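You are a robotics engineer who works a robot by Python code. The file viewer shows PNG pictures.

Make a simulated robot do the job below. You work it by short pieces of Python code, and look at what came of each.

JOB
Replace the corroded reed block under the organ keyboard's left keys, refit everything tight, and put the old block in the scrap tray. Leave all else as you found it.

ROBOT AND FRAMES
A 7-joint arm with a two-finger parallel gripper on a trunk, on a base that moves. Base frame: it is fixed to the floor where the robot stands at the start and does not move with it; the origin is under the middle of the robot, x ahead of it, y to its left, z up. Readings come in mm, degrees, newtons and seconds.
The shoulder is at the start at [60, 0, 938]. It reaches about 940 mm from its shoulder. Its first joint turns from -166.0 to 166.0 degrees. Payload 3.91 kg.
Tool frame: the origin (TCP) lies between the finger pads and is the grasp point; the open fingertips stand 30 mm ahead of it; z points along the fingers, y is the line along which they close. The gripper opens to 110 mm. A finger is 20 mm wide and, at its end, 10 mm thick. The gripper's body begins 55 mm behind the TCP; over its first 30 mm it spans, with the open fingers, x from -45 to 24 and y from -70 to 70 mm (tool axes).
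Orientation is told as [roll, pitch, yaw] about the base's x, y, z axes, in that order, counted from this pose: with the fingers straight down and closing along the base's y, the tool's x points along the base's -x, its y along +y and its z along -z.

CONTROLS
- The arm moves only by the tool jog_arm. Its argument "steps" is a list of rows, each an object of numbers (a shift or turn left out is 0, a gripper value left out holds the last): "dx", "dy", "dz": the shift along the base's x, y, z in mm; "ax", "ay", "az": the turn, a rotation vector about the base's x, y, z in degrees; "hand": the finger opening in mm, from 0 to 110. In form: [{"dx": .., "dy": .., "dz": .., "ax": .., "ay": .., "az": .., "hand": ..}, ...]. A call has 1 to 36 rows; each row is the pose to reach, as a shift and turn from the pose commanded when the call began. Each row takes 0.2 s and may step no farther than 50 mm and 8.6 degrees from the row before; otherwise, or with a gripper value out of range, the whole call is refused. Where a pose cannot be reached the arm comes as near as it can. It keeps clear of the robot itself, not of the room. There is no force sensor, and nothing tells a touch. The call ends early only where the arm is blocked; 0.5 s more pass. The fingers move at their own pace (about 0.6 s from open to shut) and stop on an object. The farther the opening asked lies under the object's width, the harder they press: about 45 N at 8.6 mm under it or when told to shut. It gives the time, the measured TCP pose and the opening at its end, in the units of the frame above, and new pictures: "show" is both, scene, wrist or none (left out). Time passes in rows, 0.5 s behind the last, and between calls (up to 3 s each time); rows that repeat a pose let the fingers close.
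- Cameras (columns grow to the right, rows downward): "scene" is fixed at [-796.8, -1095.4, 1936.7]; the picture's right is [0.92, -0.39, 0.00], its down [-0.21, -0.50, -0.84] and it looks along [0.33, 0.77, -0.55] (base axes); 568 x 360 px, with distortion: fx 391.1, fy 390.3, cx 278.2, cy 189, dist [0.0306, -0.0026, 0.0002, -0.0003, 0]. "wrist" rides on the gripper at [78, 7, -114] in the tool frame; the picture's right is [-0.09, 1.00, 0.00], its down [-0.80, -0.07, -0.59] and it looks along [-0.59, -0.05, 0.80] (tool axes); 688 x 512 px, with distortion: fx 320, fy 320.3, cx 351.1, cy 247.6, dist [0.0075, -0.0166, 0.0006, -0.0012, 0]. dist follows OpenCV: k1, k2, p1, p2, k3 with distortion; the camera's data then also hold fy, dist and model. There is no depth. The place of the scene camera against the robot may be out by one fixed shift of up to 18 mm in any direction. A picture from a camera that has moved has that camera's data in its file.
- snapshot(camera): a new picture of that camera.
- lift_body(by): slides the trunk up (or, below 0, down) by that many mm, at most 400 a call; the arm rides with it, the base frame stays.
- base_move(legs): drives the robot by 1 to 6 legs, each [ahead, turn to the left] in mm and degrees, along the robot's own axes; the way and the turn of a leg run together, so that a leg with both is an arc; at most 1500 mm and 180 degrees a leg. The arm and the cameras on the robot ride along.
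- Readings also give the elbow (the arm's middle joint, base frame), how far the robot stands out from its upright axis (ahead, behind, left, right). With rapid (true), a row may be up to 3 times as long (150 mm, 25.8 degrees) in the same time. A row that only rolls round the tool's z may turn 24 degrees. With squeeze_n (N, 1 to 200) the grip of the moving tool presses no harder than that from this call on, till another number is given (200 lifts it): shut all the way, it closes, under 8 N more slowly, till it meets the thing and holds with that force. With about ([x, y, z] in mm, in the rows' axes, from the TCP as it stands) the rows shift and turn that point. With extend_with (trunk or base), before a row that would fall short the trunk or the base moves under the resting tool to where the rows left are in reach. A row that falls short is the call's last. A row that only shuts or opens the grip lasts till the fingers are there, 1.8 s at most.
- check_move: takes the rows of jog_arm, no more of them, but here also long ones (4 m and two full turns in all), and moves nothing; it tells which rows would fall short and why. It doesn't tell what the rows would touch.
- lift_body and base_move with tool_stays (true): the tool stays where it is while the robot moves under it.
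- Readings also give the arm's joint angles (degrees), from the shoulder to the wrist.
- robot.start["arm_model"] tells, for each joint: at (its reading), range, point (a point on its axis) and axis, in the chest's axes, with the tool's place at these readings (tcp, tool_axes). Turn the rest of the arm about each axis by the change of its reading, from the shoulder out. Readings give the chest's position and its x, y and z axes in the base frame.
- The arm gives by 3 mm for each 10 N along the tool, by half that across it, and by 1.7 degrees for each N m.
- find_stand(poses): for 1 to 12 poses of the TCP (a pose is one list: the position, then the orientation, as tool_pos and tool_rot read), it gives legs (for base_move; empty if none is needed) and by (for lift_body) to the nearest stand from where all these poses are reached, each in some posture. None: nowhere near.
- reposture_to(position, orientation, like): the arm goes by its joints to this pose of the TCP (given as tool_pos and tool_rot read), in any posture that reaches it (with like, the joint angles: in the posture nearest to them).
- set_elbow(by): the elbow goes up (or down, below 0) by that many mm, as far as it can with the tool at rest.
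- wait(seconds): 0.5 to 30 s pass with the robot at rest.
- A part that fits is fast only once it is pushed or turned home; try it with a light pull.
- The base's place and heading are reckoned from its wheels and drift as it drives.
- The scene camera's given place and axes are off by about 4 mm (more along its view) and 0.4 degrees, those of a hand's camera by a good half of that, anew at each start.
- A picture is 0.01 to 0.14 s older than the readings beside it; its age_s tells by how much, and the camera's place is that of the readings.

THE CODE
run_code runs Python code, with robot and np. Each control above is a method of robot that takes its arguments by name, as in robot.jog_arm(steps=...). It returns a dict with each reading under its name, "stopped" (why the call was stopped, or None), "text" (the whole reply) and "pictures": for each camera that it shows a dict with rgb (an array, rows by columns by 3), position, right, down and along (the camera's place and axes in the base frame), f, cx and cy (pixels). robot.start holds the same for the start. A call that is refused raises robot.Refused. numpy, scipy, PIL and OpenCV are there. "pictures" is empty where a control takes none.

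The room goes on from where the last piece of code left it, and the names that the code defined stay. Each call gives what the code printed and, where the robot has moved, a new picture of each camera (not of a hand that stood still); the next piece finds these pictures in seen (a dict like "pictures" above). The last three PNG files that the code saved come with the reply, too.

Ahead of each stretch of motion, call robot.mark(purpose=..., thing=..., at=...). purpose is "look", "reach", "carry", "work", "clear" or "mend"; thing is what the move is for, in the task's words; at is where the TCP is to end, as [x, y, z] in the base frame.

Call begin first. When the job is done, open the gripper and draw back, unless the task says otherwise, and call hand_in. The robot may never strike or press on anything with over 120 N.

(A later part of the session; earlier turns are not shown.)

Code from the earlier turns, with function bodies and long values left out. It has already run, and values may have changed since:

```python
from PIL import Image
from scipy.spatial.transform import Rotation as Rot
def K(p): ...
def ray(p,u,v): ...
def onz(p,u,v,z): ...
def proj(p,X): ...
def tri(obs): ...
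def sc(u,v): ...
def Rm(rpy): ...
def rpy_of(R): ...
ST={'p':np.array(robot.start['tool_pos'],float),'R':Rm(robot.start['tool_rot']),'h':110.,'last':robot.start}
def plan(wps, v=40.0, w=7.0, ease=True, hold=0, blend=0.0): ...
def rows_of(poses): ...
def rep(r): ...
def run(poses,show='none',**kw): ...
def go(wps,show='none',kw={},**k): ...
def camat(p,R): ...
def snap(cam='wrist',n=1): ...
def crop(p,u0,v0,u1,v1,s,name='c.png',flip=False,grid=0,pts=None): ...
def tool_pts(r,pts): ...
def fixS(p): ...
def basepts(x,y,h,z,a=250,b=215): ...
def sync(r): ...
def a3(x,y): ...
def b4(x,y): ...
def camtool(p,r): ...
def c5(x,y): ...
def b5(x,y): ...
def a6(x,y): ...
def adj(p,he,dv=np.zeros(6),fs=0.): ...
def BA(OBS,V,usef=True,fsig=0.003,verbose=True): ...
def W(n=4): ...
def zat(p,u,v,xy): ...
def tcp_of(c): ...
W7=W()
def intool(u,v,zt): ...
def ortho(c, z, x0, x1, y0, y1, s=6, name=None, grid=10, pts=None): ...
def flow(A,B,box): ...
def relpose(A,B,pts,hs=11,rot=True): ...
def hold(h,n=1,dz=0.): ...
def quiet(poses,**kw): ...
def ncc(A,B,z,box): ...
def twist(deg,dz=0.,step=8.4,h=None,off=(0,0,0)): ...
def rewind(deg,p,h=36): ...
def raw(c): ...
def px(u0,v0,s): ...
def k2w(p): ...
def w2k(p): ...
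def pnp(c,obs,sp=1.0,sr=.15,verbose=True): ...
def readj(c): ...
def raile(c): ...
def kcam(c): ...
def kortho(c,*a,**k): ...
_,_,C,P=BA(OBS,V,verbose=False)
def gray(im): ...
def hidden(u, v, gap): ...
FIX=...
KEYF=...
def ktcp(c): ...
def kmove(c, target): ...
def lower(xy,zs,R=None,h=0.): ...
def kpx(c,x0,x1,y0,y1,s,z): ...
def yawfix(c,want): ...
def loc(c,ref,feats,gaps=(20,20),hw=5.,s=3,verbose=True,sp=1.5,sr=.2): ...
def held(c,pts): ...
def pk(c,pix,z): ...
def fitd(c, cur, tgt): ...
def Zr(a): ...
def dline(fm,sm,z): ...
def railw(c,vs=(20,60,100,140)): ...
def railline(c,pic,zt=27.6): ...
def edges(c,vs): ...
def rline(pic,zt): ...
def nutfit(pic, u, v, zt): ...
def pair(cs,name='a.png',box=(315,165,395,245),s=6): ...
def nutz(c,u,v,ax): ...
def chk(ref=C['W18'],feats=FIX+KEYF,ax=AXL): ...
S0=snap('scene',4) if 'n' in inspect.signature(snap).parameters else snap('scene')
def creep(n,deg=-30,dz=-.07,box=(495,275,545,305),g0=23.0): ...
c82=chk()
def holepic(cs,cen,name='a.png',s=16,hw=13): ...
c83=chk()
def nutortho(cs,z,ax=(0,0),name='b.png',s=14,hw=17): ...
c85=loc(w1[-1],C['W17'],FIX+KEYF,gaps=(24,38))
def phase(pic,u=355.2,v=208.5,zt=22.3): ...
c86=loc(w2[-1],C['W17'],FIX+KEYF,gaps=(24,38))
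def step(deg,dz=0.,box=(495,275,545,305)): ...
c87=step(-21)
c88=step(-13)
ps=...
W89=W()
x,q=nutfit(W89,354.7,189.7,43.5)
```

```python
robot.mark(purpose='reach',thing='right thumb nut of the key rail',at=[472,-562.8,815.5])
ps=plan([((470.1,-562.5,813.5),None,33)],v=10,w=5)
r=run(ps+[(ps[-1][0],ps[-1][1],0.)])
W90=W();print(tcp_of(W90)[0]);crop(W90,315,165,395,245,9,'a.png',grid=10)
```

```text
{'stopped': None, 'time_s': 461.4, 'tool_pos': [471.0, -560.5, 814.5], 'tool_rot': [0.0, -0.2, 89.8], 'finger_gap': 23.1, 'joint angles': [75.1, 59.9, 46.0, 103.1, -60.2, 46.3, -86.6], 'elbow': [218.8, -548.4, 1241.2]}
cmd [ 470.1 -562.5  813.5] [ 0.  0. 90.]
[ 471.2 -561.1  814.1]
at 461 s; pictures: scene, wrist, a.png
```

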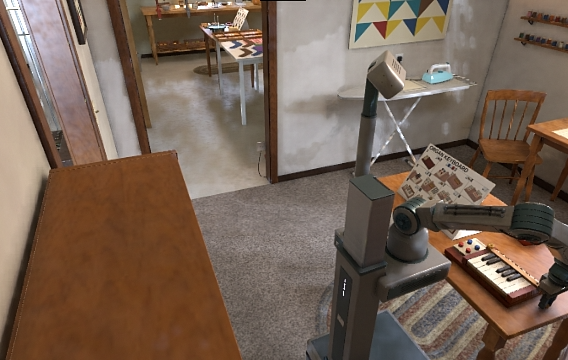

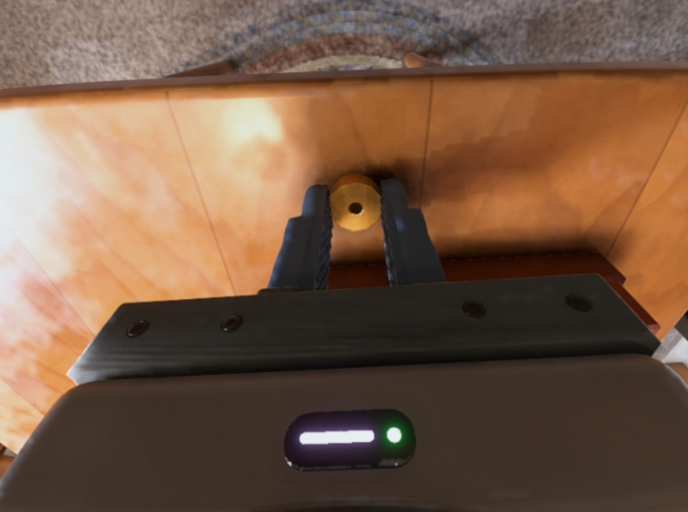

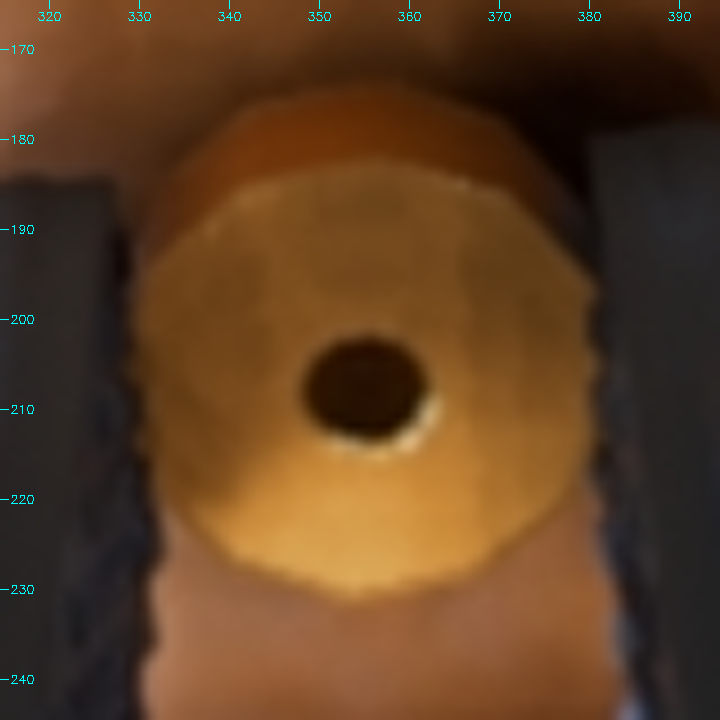

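```python
c7=loc(W7,C['W6'],FIX+KEYF,gaps=(24,38))
crop(W7,315,165,395,245,9,'b.png',grid=10)
robot.mark(purpose='carry',thing='right thumb nut of the key rail',at=[470.5,-508.6,898])
ps=plan([((470.1,-561,880),(0,0,115),0),((470,-545,905),(0,0,132),0),((470,-515,906),(0,0,155),0),((470,-509.3,896),(0,0,164.2),0)],v=25,w=7.,blend=.7)
print(np.array([np.r_[p[0],rpy_of(p[1])[2]] for p in ps]))
r=run(ps)
W91=W();c91=loc(W91,c7,FIX+KEYF,gaps=(24,24));c91b=loc(W91,C['W6'],FIX+KEYF,gaps=(24,38))
crop(c91,270,120,440,260,6,'a.png')
```

```text
n 13 of 14 pnp d [-0.32 -0.56 -0.29  0.12 -0.   -0.02] rms 0.28 TCP k [   1.3  -214.74  884.21] [ -0.16  -0.33 164.  ]
[[ 470.1 -562.3  820.4   92.6]
 [ 470.1 -562.   834.3   97.8]
 [ 470.1 -561.6  851.6  104.3]
 [ 470.1 -561.2  868.8  110.8]
 [ 470.1 -558.4  882.9  117.3]
 [ 470.  -552.7  893.   123.8]
 [ 470.  -546.3  901.6  130.4]
 [ 470.  -538.7  905.2  136.9]
 [ 470.  -530.2  905.5  143.4]
 [ 470.  -521.7  905.8  149.9]
 [ 470.  -514.7  903.6  156.4]
 [ 470.  -510.9  898.8  161.6]
 [ 470.  -509.3  896.   164.2]]
{'stopped': None, 'time_s': 464.4, 'tool_pos': [472.3, -508.2, 897.1], 'tool_rot': [-0.3, 0.1, 163.9], 'finger_gap': 23.1, 'joint angles': [83.1, 57.6, 64.8, 110.7, -63.7, 58.7, -151.4], 'elbow': [176.3, -545.3, 1267.5]}
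cmd [ 470.  -509.3  896. ] [  0.    0.  164.2]
n 19 of 22 pnp d [-0.51 -0.19  0.88 -0.03  0.06 -0.23] rms 0.4 TCP k [   0.09 -215.84  898.43] [ -0.2   -0.2  163.84]
n 14 of 15 pnp d [-0.4  -0.23  0.62 -0.02  0.06 -0.2 ] rms 0.37 TCP k [   0.2  -215.87  898.16] [ -0.22  -0.21 163.87]
at 464 s; pictures: scene, wrist, b.png, a.png
```

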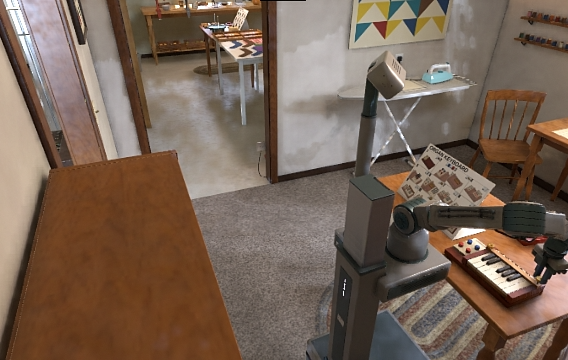

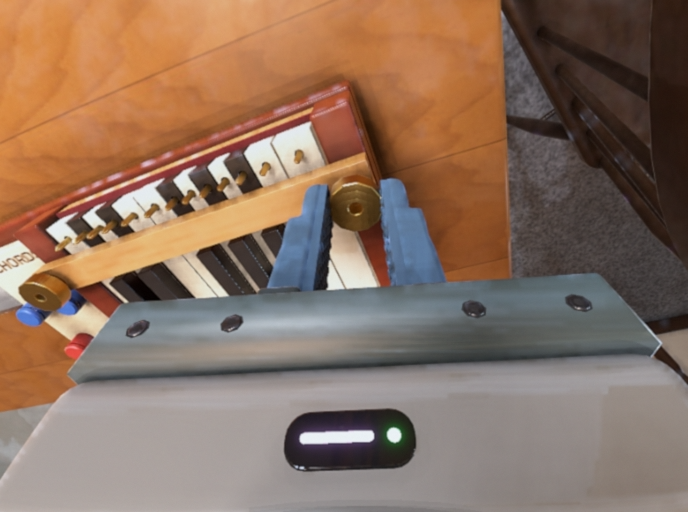

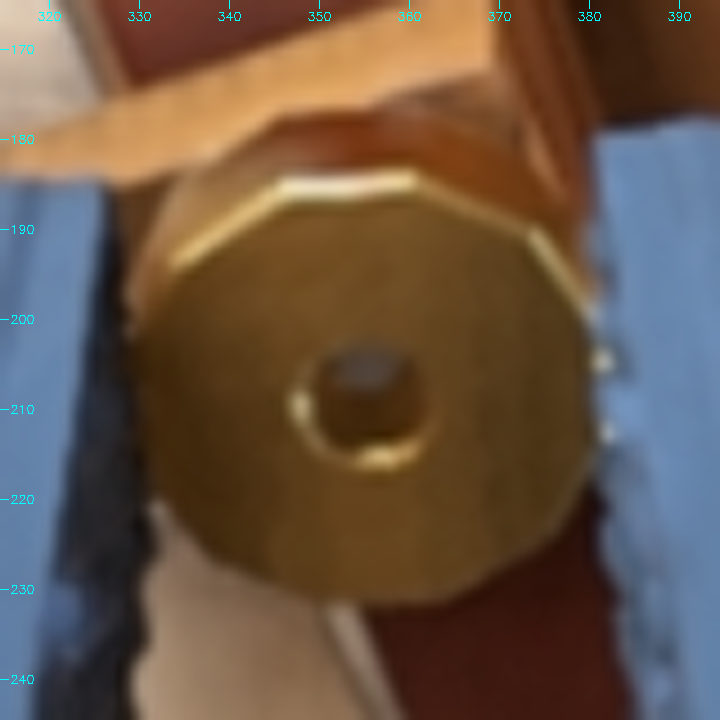

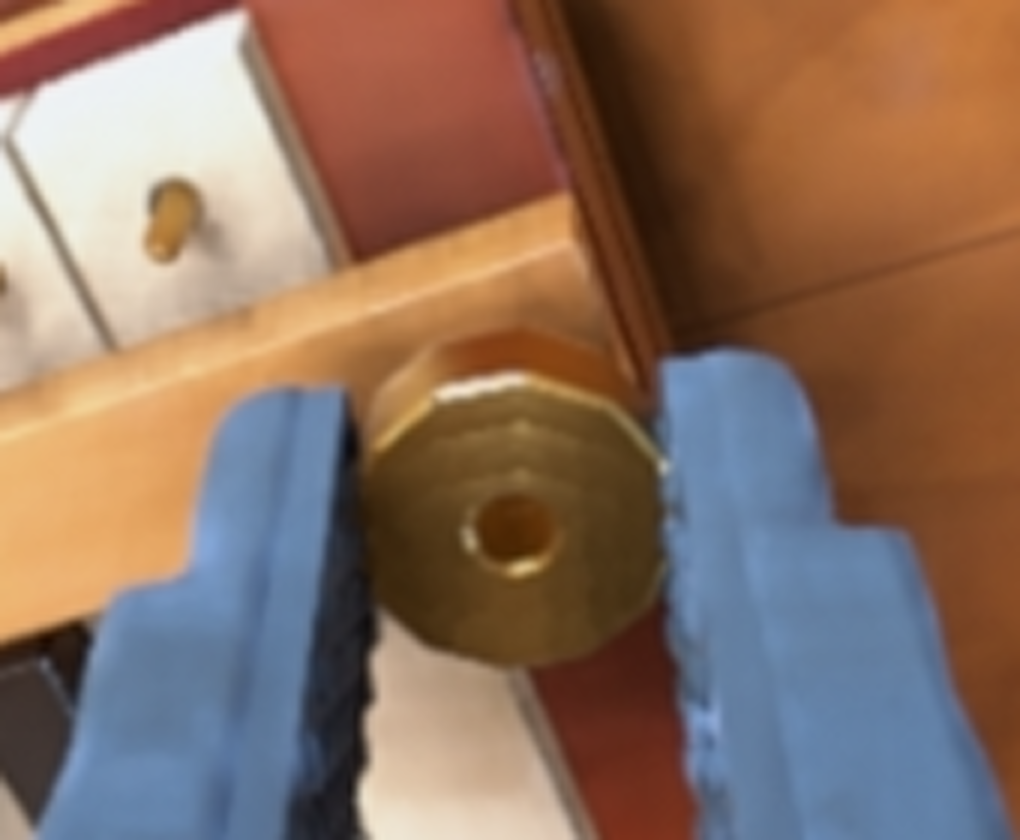

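```python
with np.printoptions(precision=2):
    print('axis from W7',w2k(onz(c7,354.8,209.2,861)))
    x,q=nutfit(C['W6'],355,190,44);print(x,held(C['W6'],[x[:3]]));crop(C['W6'],315,150,395,230,9,'a.png',grid=10)
    for zt in (21.3,22.3):print('held',intool(355.2,207.7,zt),held(c91,[intool(355.2,207.7,zt),intool(355.2,207.7,zt)+[0,0,13.5]]))
    print(ktcp(C['W6']),ktcp(C['W17']))
# left nut now against left nut at the start, seen from the side
Image.fromarray(np.hstack([ortho(kcam(c),861,-25,25,-25,25,9,grid=0) for c in (c7,C['W6'],c91)])).save('b.png')
```

```text
axis from W7 [   0.07 -214.16  861.  ]
[ 3.22 -2.52 44.62  4.19] [[   2.54 -214.73  865.63]]
held [ 0.64  0.13 21.3 ] [[   0.62 -216.04  877.12]
 [   0.59 -215.98  863.62]]
held [ 0.09  0.1  22.3 ] [[   0.09 -215.86  876.13]
 [   0.06 -215.8   862.63]]
[  -0.49 -217.37  910.26] [  2.51  -0.83 906.05]
at 464 s; pictures: a.png, b.png
```

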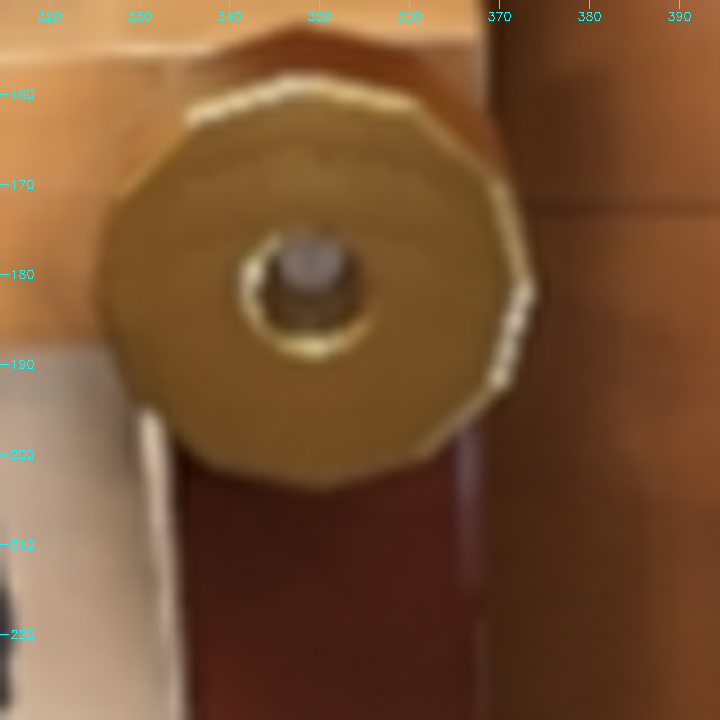

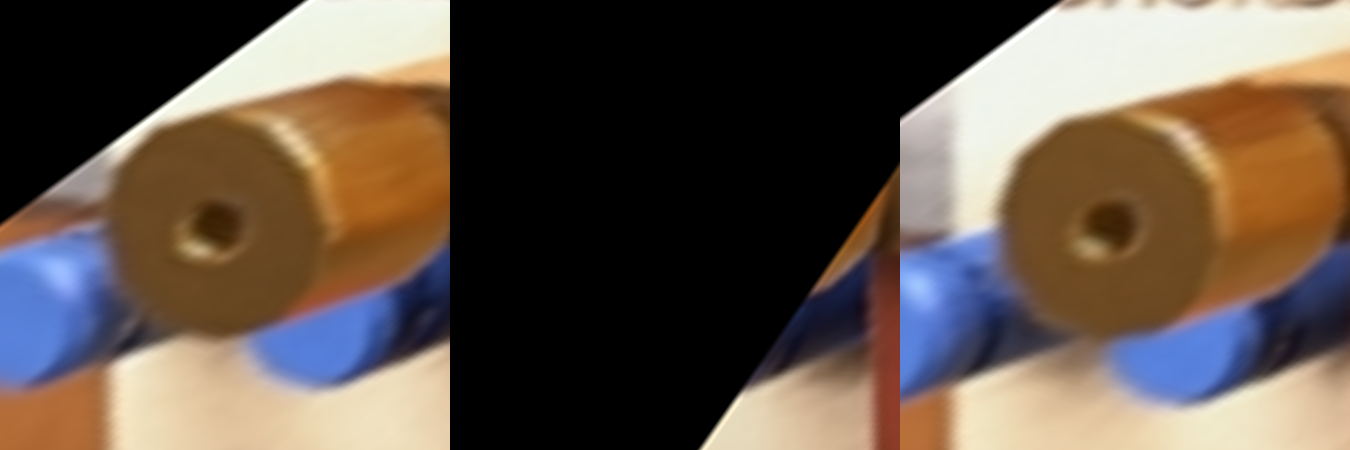

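```python
AXR=(.07,-214.25)
robot.mark(purpose='carry',thing='right thumb nut of the key rail',at=[470.5,-508.6,887.5])
xy=ST['p'][:2]+[-.2,1.55]
r=run(lower(xy,[894,892.3,891.5]))
W92=W();c92=loc(W92,c7,FIX+KEYF,gaps=(24,24))
with np.printoptions(precision=2): print('held',held(c92,[intool(355.2,207.7,21.9),intool(355.2,207.7,21.9)+[0,0,13.5]]))
```

```text
{'stopped': None, 'time_s': 465.3, 'tool_pos': [470.1, -507.1, 892.3], 'tool_rot': [-0.2, 0.1, 163.8], 'finger_gap': 23.1, 'joint angles': [83.0, 58.5, 64.8, 111.2, -64.9, 58.6, -150.2], 'elbow': [177.5, -547.1, 1264.0]}
cmd [ 469.8 -507.8  891.5] [  0.    0.  164.2]
n 18 of 22 pnp d [-1.06 -0.88  0.43  0.18  0.11 -0.28] rms 0.33 TCP k [  -0.46 -213.78  893.86] [ -0.28  -0.16 163.76]
held [[  -0.22 -213.84  871.96]
 [  -0.24 -213.77  858.46]]
at 465 s; pictures: scene, wrist
```

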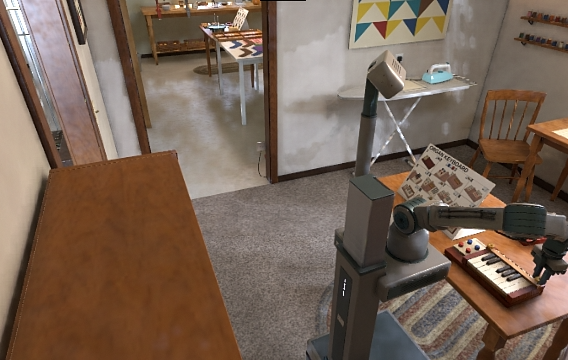

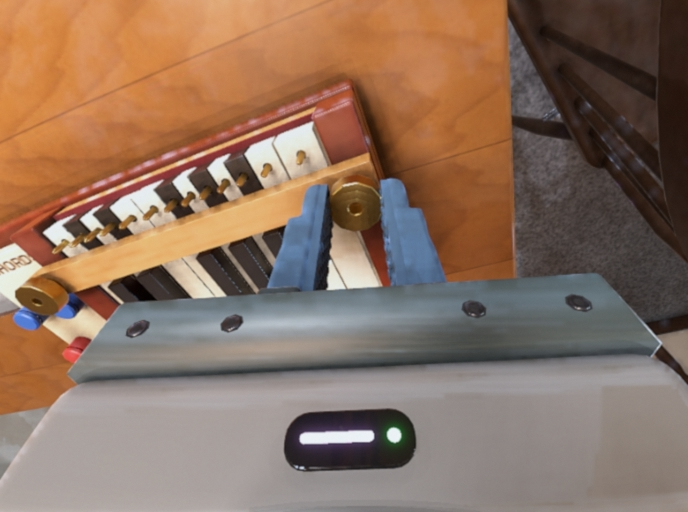

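```python
xy=ST['p'][:2]+[.3,-.4]
r=run(lower(xy,[890,888,886.3,885,884]))
W93=W();c93=loc(W93,c7,FIX+KEYF,gaps=(24,24));f=flow(W92,W93,(335,187,375,227));print(f)
with np.printoptions(precision=2): print('held',held(c93,[intool(355.2+f[0],207.7+f[1],21.9)]),nutz(c93,355.2+f[0],207.7+f[1],(.07,-214.16)))
crop(c93,315,165,395,245,9,'a.png',grid=10)
```

```text
{'stopped': None, 'time_s': 466.5, 'tool_pos': [471.2, -508.3, 886.3], 'tool_rot': [-0.2, 0.0, 163.8], 'finger_gap': 23.1, 'joint angles': [82.7, 59.0, 64.1, 111.0, -65.5, 58.2, -150.0], 'elbow': [179.9, -548.7, 1257.3]}
cmd [ 470.1 -508.1  884. ] [  0.    0.  164.2]
n 21 of 22 pnp d [-0.1   1.12  0.36 -0.02  0.18 -0.08] rms 0.32 TCP k [   0.09 -214.47  887.72] [ -0.08  -0.27 163.85]
[-0.06, 0.08, 0.98]
held [[   0.24 -214.56  865.82]] 865.3021465890719
at 467 s; pictures: scene, wrist, a.png
```

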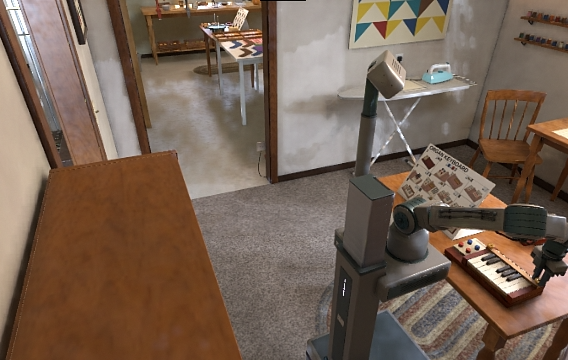

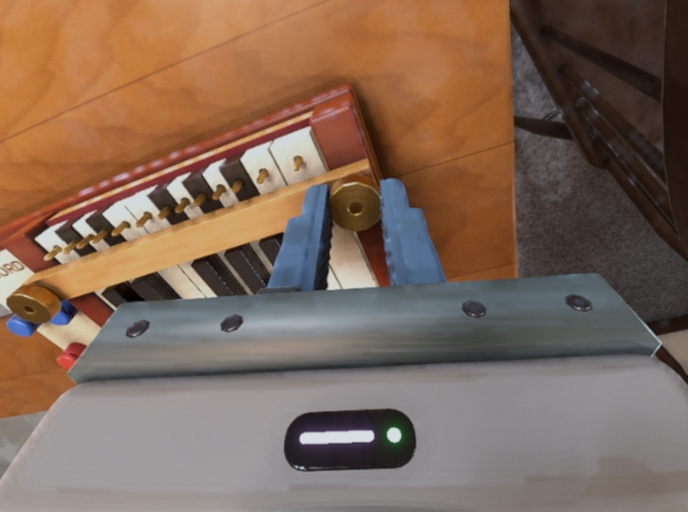

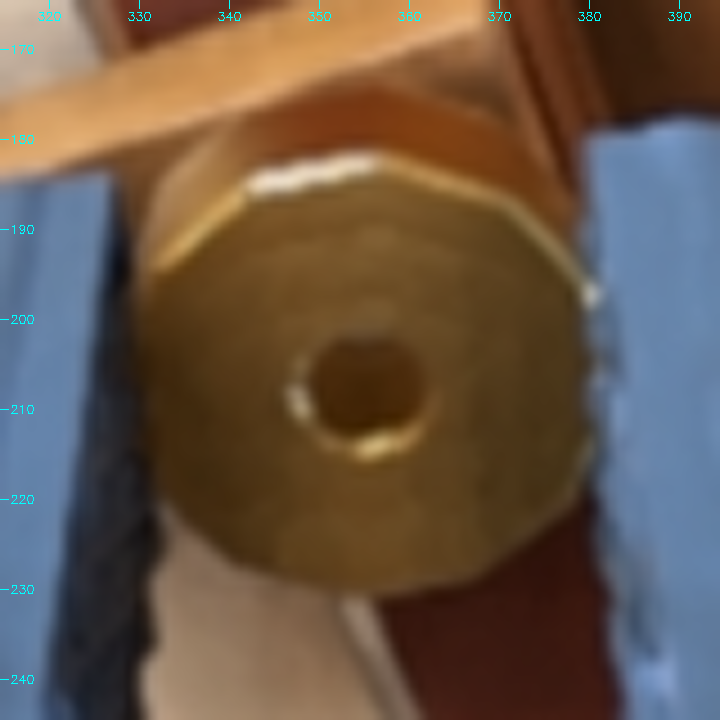

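```python
def chkR():
    w=W();c=loc(w,c7,FIX+KEYF,gaps=(24,24));f=flow(W92,w,(335,187,375,227))
    print('nut px shift',f,'nut top z %.2f'%nutz(c,355.2+f[0],207.7+f[1],(.07,-214.16)),'gap',ST['last']['finger_gap'],'rot',ST['last']['tool_rot'])
    return c
robot.mark(purpose='work',thing='right thumb nut of the key rail',at=[470.5,-508.6,886.5])
r=run(twist(-360,dz=-1.1,off=(.3,.1,0)))
c94=chkR();pair([c93,c94,c7])
```

```text
{'stopped': None, 'time_s': 476.2, 'tool_pos': [470.3, -507.4, 884.5], 'tool_rot': [0.2, 0.1, 164.2], 'finger_gap': 23.1, 'joint angles': [24.5, 37.6, -15.7, 111.1, 15.9, 33.8, 145.5], 'elbow': [335.3, -337.4, 1353.7]}
cmd [ 470.1 -508.1  882.9] [  0.    0.  164.2]
n 20 of 22 pnp d [ 0.01 -0.53  0.66 -0.04  0.14  0.07] rms 0.28 TCP k [   0.18 -214.34  886.64] [  0.34  -0.21 164.24]
nut px shift [0.02, 0.23, 0.98] nut top z 864.23 gap 23.1 rot [0.2, 0.1, 164.2]
at 476 s; pictures: scene, wrist, a.png
```

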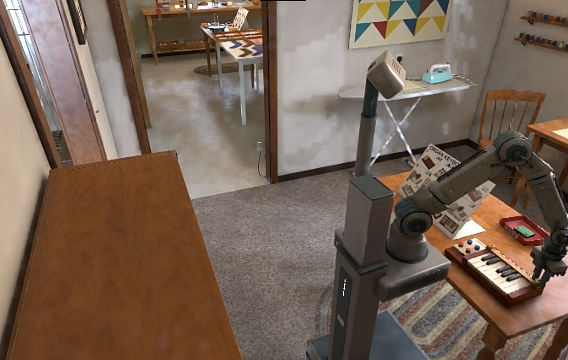

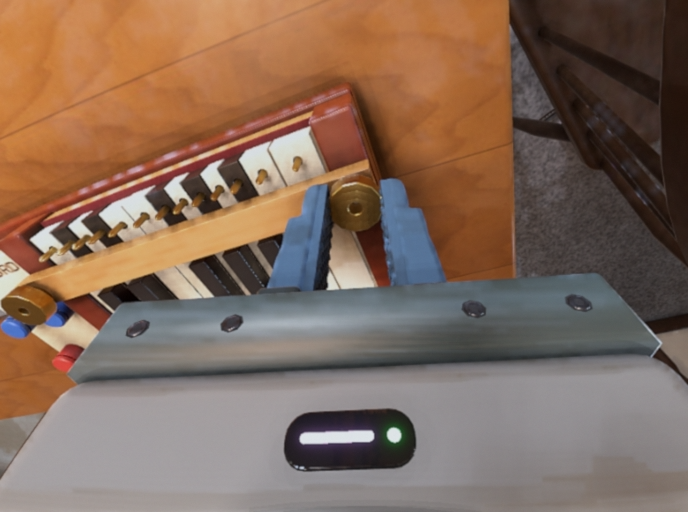

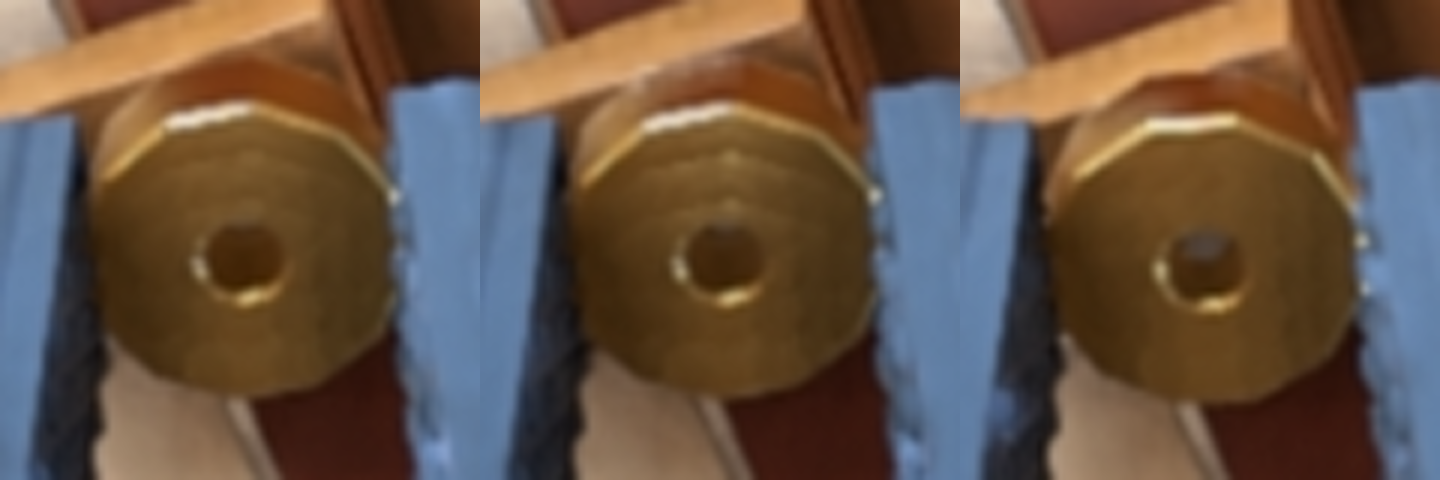

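```python
robot.mark(purpose='work',thing='right thumb nut of the key rail',at=[470.5,-508.6,884.6])
rewind(360,(470.1,-508.1,884.2))
r=quiet(twist(-360,dz=-1.1))
c95=chkR()
z=nutz(c95,355.2+flow(W92,c95,(335,187,375,227))[0],207.7+flow(W92,c95,(335,187,375,227))[1],(.07,-214.16))
if 862.7<z<863.8 and abs(ST['last']['finger_gap']-23.1)<.4:
    rewind(360,(470.1,-508.1,883.2))
    r=quiet(twist(-360,dz=-1.1))
    c96=chkR();pair([c95,c96,c7])
print(flow(S0,snap('scene'),(450,238,500,280)))
```

```text
n 20 of 22 pnp d [-0.35  0.01 -0.52 -0.05  0.08  0.08] rms 0.26 TCP k [  -0.07 -214.34  885.93] [  0.35  -0.27 163.94]
nut px shift [-0.04, -0.43, 0.95] nut top z 863.37 gap 23.1 rot [0.3, -0.1, 164.0]
n 19 of 22 pnp d [-0.59 -1.4   0.43 -0.07  0.11  0.04] rms 0.23 TCP k [   0.77 -214.51  884.05] [  0.18  -0.12 164.07]
nut px shift [0.16, 2.34, 0.97] nut top z 862.51 gap 23.1 rot [0.1, -0.1, 164.2]
[0.05, -0.04, 0.93]
at 506 s; pictures: scene, wrist, a.png
```

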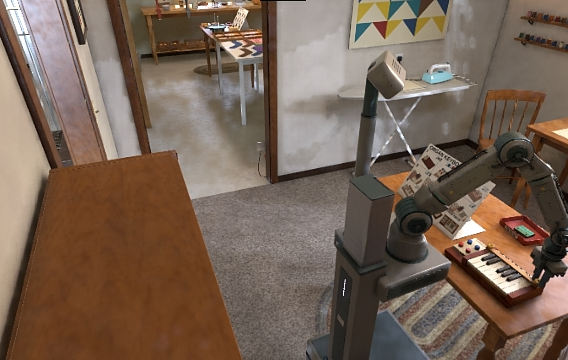

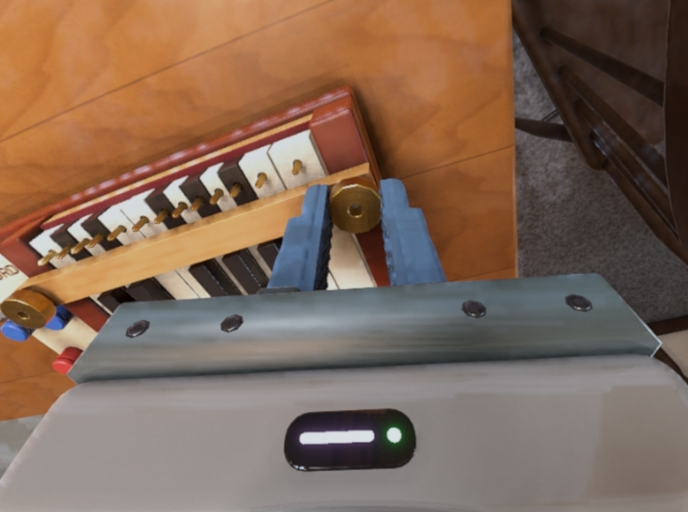

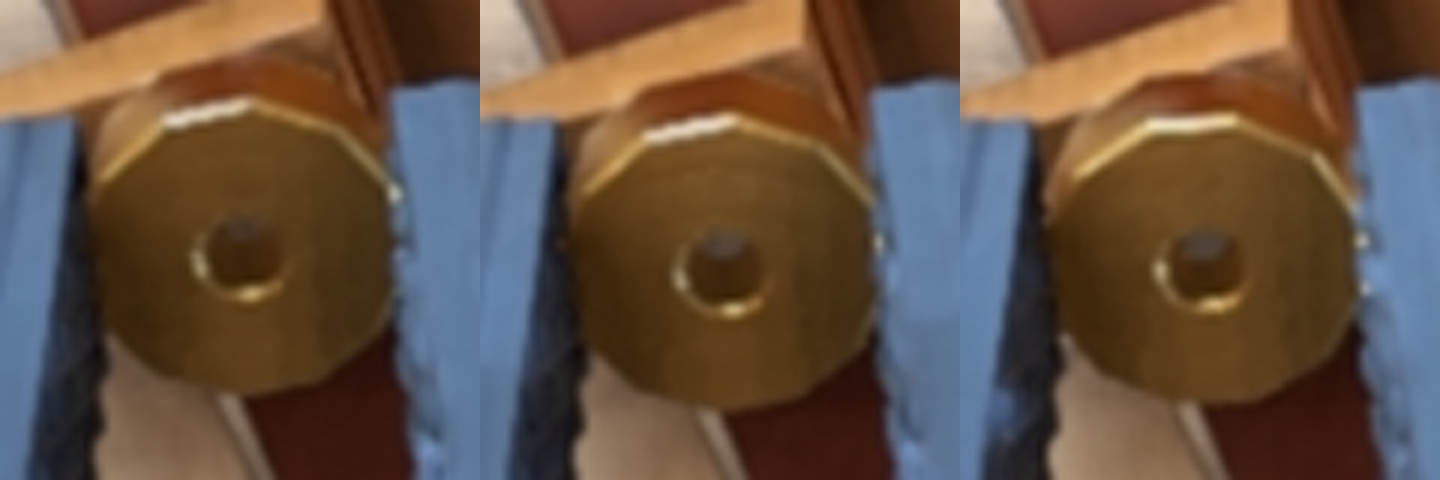

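```python
print(ST['last']['text'])
print([ (j['range']) for j in robot.start['arm_model']['joints']] if 'joints' in robot.start['arm_model'] else robot.start['arm_model'])
print(robot.check_move(steps=rows_of(twist(-56)))['text'][:500])
```

```text
time_s: 505.7
tool_pos: [471.4, -509.0, 882.8]
tool_rot: [0.1, -0.1, 164.2]
finger_gap: 23.1
joint angles: [26.2, 37.7, -13.6, 111.0, 14.3, 33.4, 146.9]
elbow: [333.2, -341.9, 1352.8]
joints allow a turn about the tool's z of: [70.0, -360.0]
trunk travel left (down, up): [-521.0, 89.0]
robot x, y, heading: [45.2, -222.8, 0.2]
stands out: [529.0, 256.0, 258.0, 347.0]
chest position: [29.6, -222.2, 1078.1]
chest axes: [[0.9999, 0.0015, 0.0107], [-0.0015, 1.0, 0.0004], [-0.0107, -0.0004, 0.9999]]
{'at': [20.3, -15.3, -52.22, 125.7, -13.91, 64.65, -65.43], 'range': [[-164.0, 164.0], [-84.0, 118.0], [-147.0, 147.0], [2.0, 147.0], [-164.0, 164.0], [-115.0, 115.0], [-172.0, 172.0]], 'point': [[68.2, 0.0, -162.6], [69.9, 0.0, -2.6], [42.8, 10.4, 107.6], [-9.6, -1.0, 370.9], [30.4, -111.1, 355.3], [117.8, -306.7, 251.6], [116.4, -306.7, 181.6]], 'axis': [[-0.0106, 0.0, -0.9999], [0.3469, 0.9379, -0.0037], [-0.2373, 0.0916, 0.9671], [0.9297, 0.3101, 0.1987], [0.3672, -0.8219, -0.4355], [0.9092, 0.4159, -0.0181], [-0.0199, 0.0, -0.9998]], 'slides': [False, False, False, False, False, False, False], 'tcp': [113.7, -306.7, 46.7], 'tool_axes': [[-0.9998, -0.0002, 0.0199], [-0.0002, 1.0, 0.0], [-0.0199, 0.0, -0.9998]]}
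every row is in reach
at 506 s; pictures: scene, wrist
```

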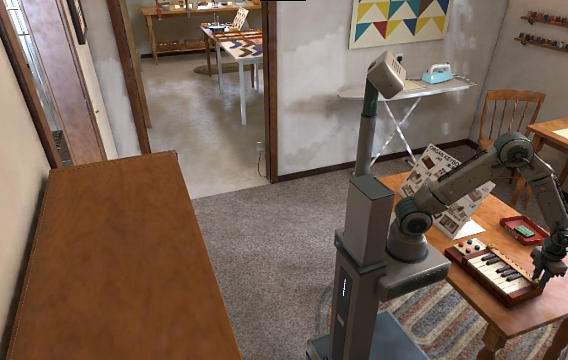

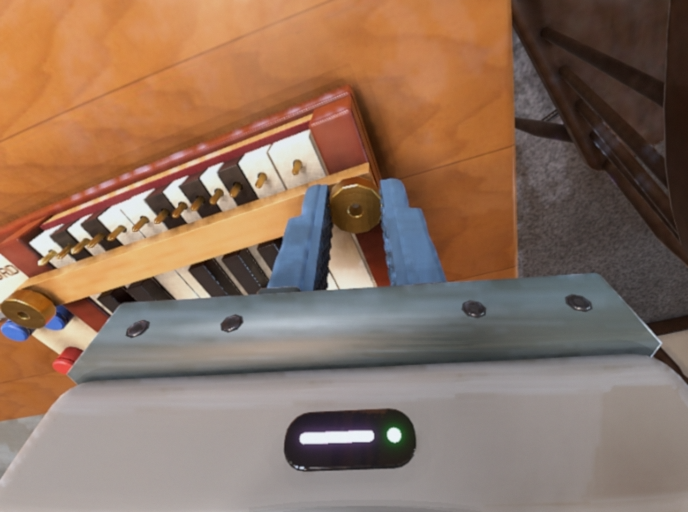

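```python
robot.mark(purpose='work',thing='right thumb nut of the key rail',at=[470.5,-508.6,883.6])
rewind(360,(470.1,-508.1,882.6))
r=quiet(twist(-360,dz=-1.0))
c97=chkR();pair([c96,c97,c7]);print(flow(S0,snap('scene'),(450,238,500,280)))
```

```text
n 19 of 21 pnp d [-0.67  0.04  1.64 -0.07  0.07  0.03] rms 0.26 TCP k [  -0.53 -214.17  884.61] [  0.37  -0.27 164.3 ]
nut px shift [-0.21, -1.85, 0.94] nut top z 861.57 gap 23.1 rot [0.2, -0.1, 164.2]
[0.06, -0.05, 0.93]
at 520 s; pictures: scene, wrist, a.png
```

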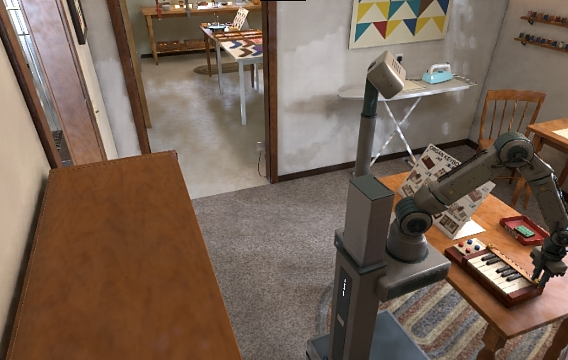

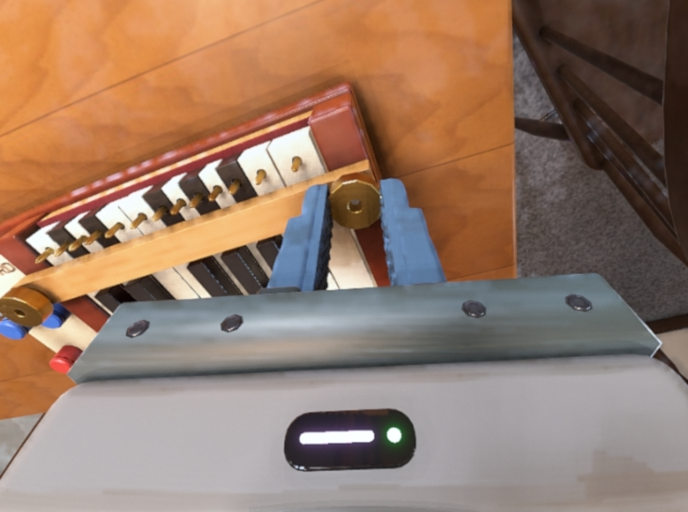

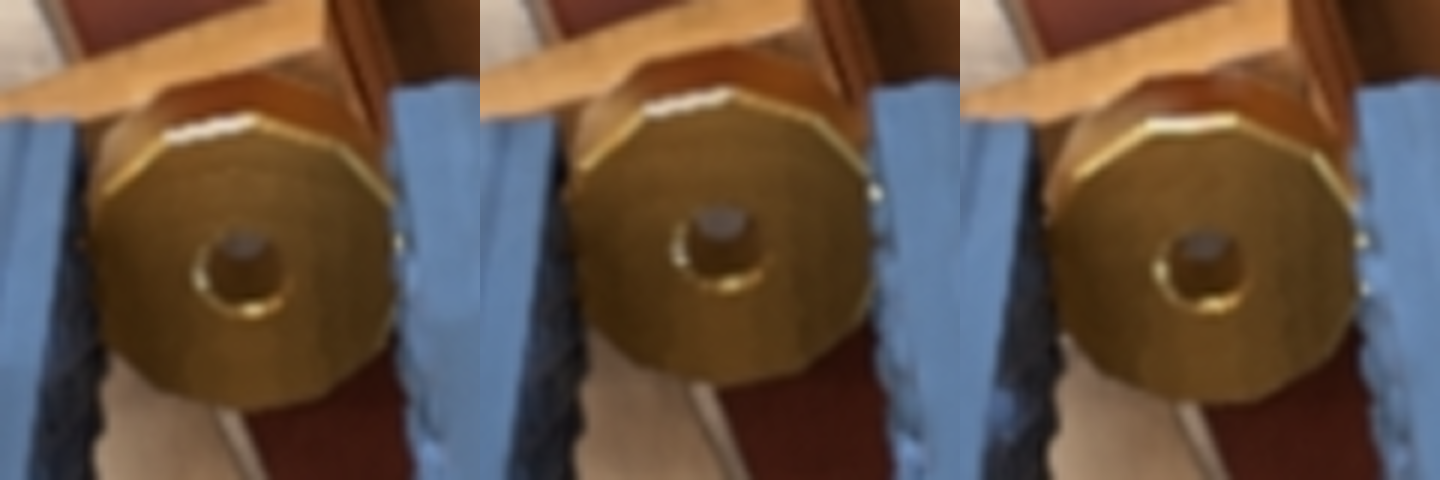

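```python
BX=(450,238,500,280)
ws=creep(2,deg=-20,dz=-.05,box=BX,g0=23.1)
nutortho([c97]+ws,861.3,ax=(0,-214.3));pair([c97]+ws,s=6);print(ST['last']['joint angles'])
```

```text
yaw cmd 144.2 lag 0.50 gap 23.1 pos [470.4, -506.6, 884.8] kb [0.06, -0.04, 0.93]
yaw cmd 124.2 lag 1.00 gap 23.0 pos [471.1, -508.3, 882.8] kb [0.03, -0.04, 0.93]
sign
[10.5, 42.0, -34.2, 110.9, 35.9, 38.9, 168.0]
at 522 s; pictures: scene, wrist, b.png, a.png
```

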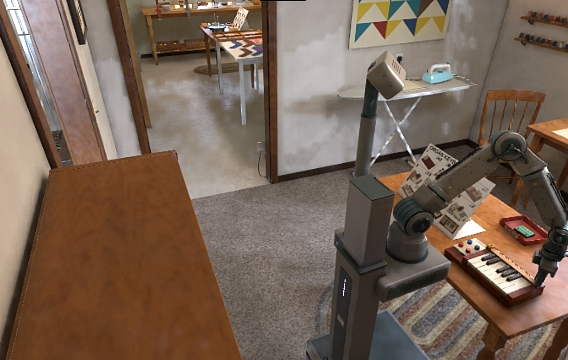

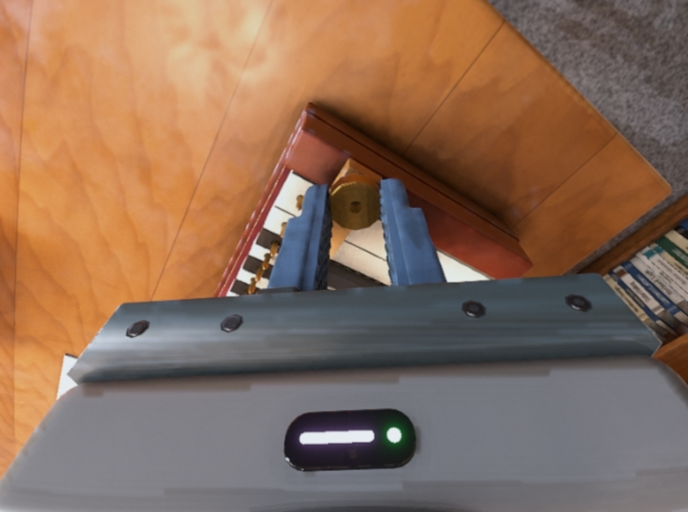

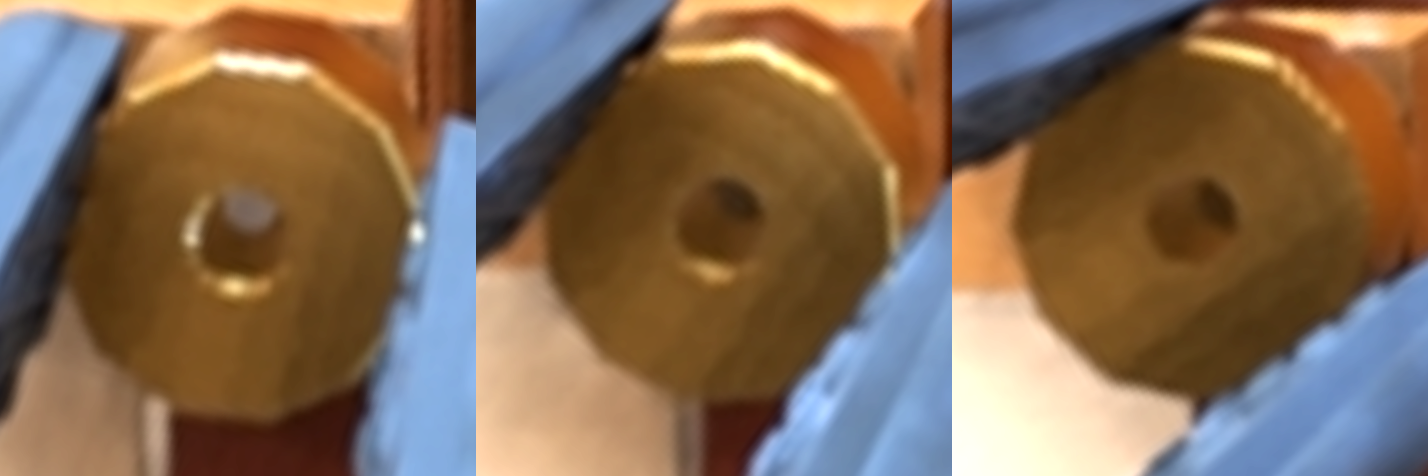

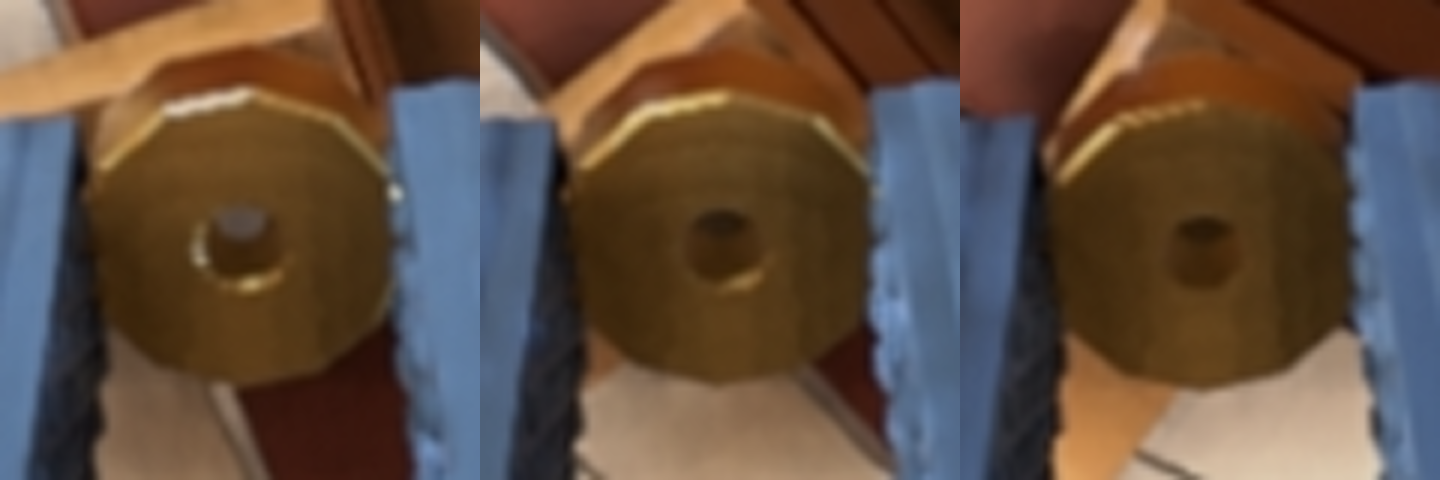

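```python
print(ST['last']["joints allow a turn about the tool's z of"])
c98=ws[-1]
c99=step(-14,box=BX);print(ST['last']['joint angles'],ST['last']['elbow'],ST['last']["joints allow a turn about the tool's z of"])
nutortho([ws[0],c98,c99],861.3,ax=(0,-214.3));pair([c98,c99],s=9)
```

```text
[30.0, -360.0]
yaw cmd 110.2 lag 0.40 gap 24.5 pos [471.0, -508.1, 882.9] kb [0.05, -0.04, 0.93]
[3.0, 46.4, -44.9, 111.1, 47.4, 43.6, 173.5] [393.9, -261.6, 1317.7] [10.0, -360.0]
at 523 s; pictures: scene, wrist, b.png, a.png
```

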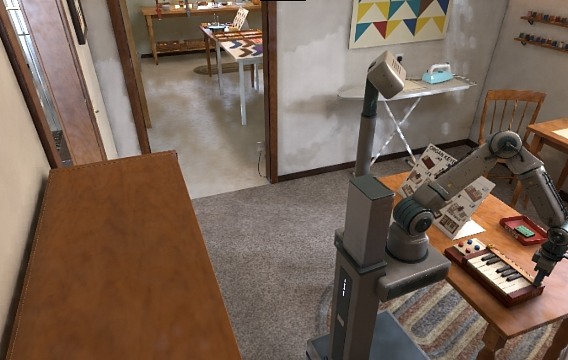

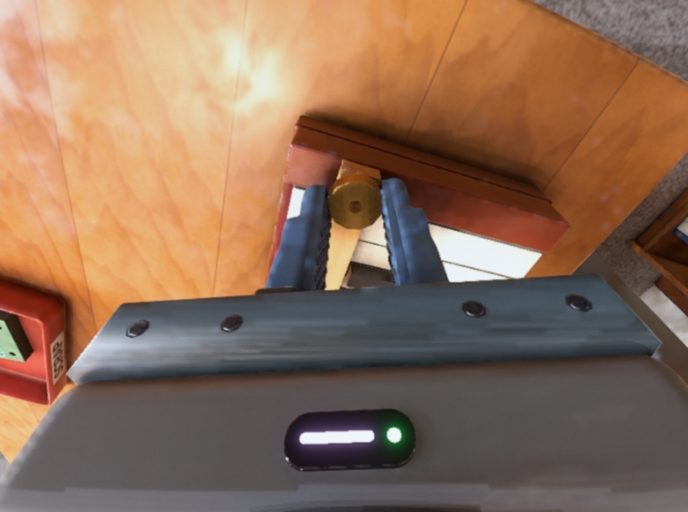

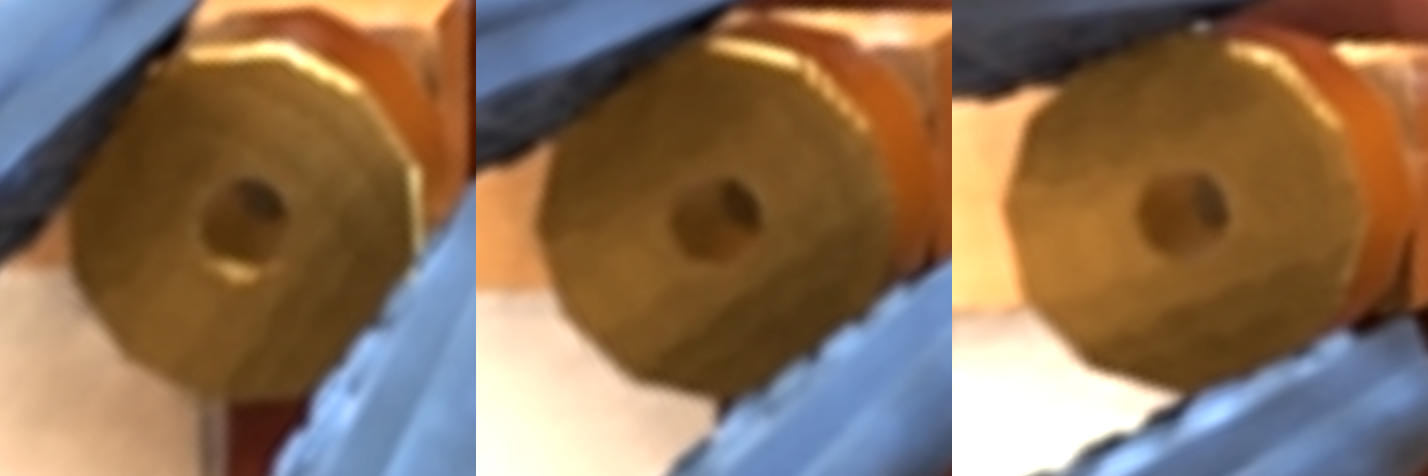

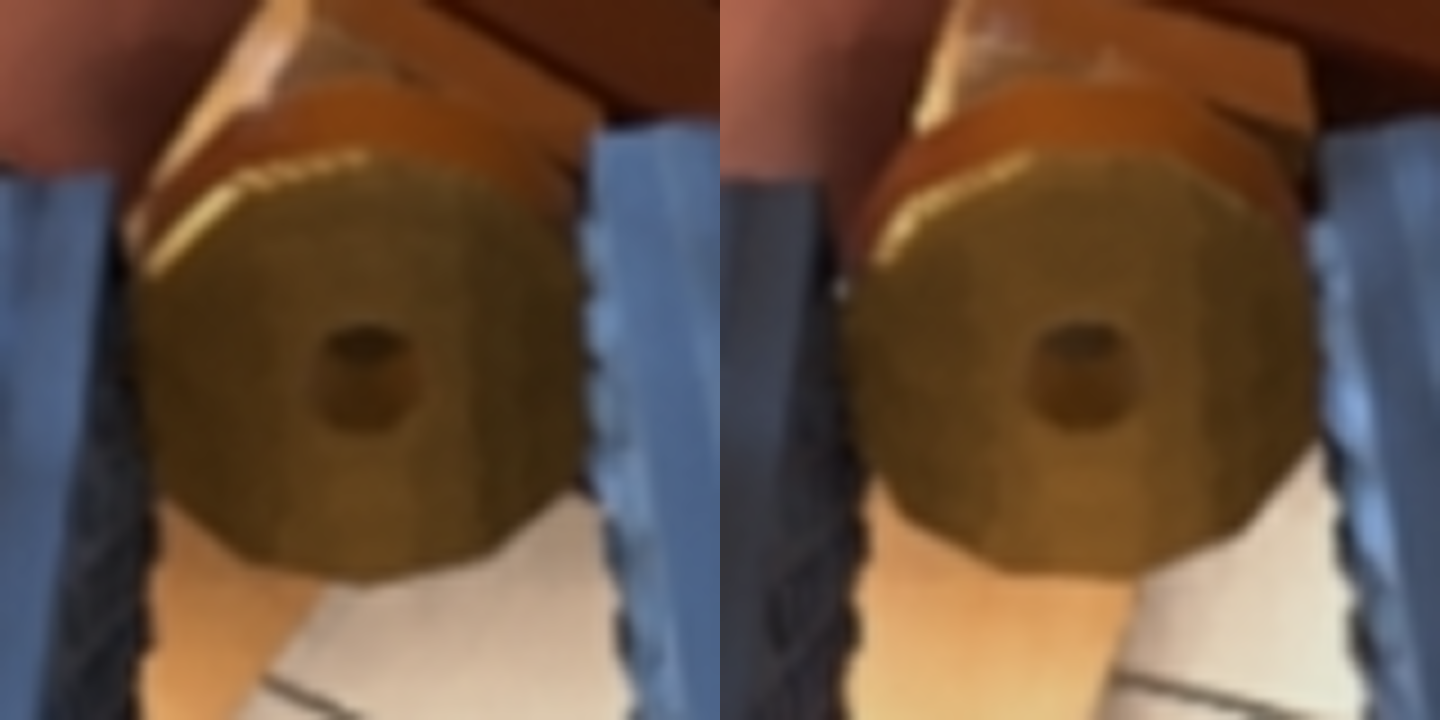

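```python
for a,b,u,v,nm in((c7,c97,354.8,209.2,'right, 40 deg before its stop'),(C['W18'],c83,354.3,205.3,'left, 28 deg before its stop'),(C['W18'],c82,354.3,205.3,'left')):
    for box in((-9,-9,9,9),(-10,2,10,11)):
        f=flow(a,b,(int(u+box[0]),int(v+box[1]),int(u+box[2]),int(v+box[3])))
        ax=w2k(onz(a,u,v,861))[:2];print(nm,f,'z %.2f'%nutz(b,u+f[0],v+f[1],ax))
f=flow(c7,c97,(345,200,364,218))
holepic([c7,c97],[(354.8,209.2),(354.8+f[0],209.2+f[1])],s=18)
Image.fromarray(np.vstack([np.hstack([ortho(kcam(c),847.5,-22,22,-240,-170,8,grid=0) for c in (c7,c97)]),np.hstack([ortho(kcam(c),847.5,-22,22,-45,25,8,grid=0) for c in (C['W18'],c83)])])).save('b.png')
```

```text
right, 40 deg before its stop [-0.39, -3.45, 0.94] z 861.46
right, 40 deg before its stop [-0.47, -3.43, 0.97] z 861.47
left, 28 deg before its stop [0.32, 1.93, 0.95] z 861.19
left, 28 deg before its stop [0.4, 2.2, 0.98] z 861.45
left [0.41, 3.04, 0.98] z 861.07
left [0.41, 3.21, 0.99] z 861.23
at 523 s; pictures: a.png, b.png
```

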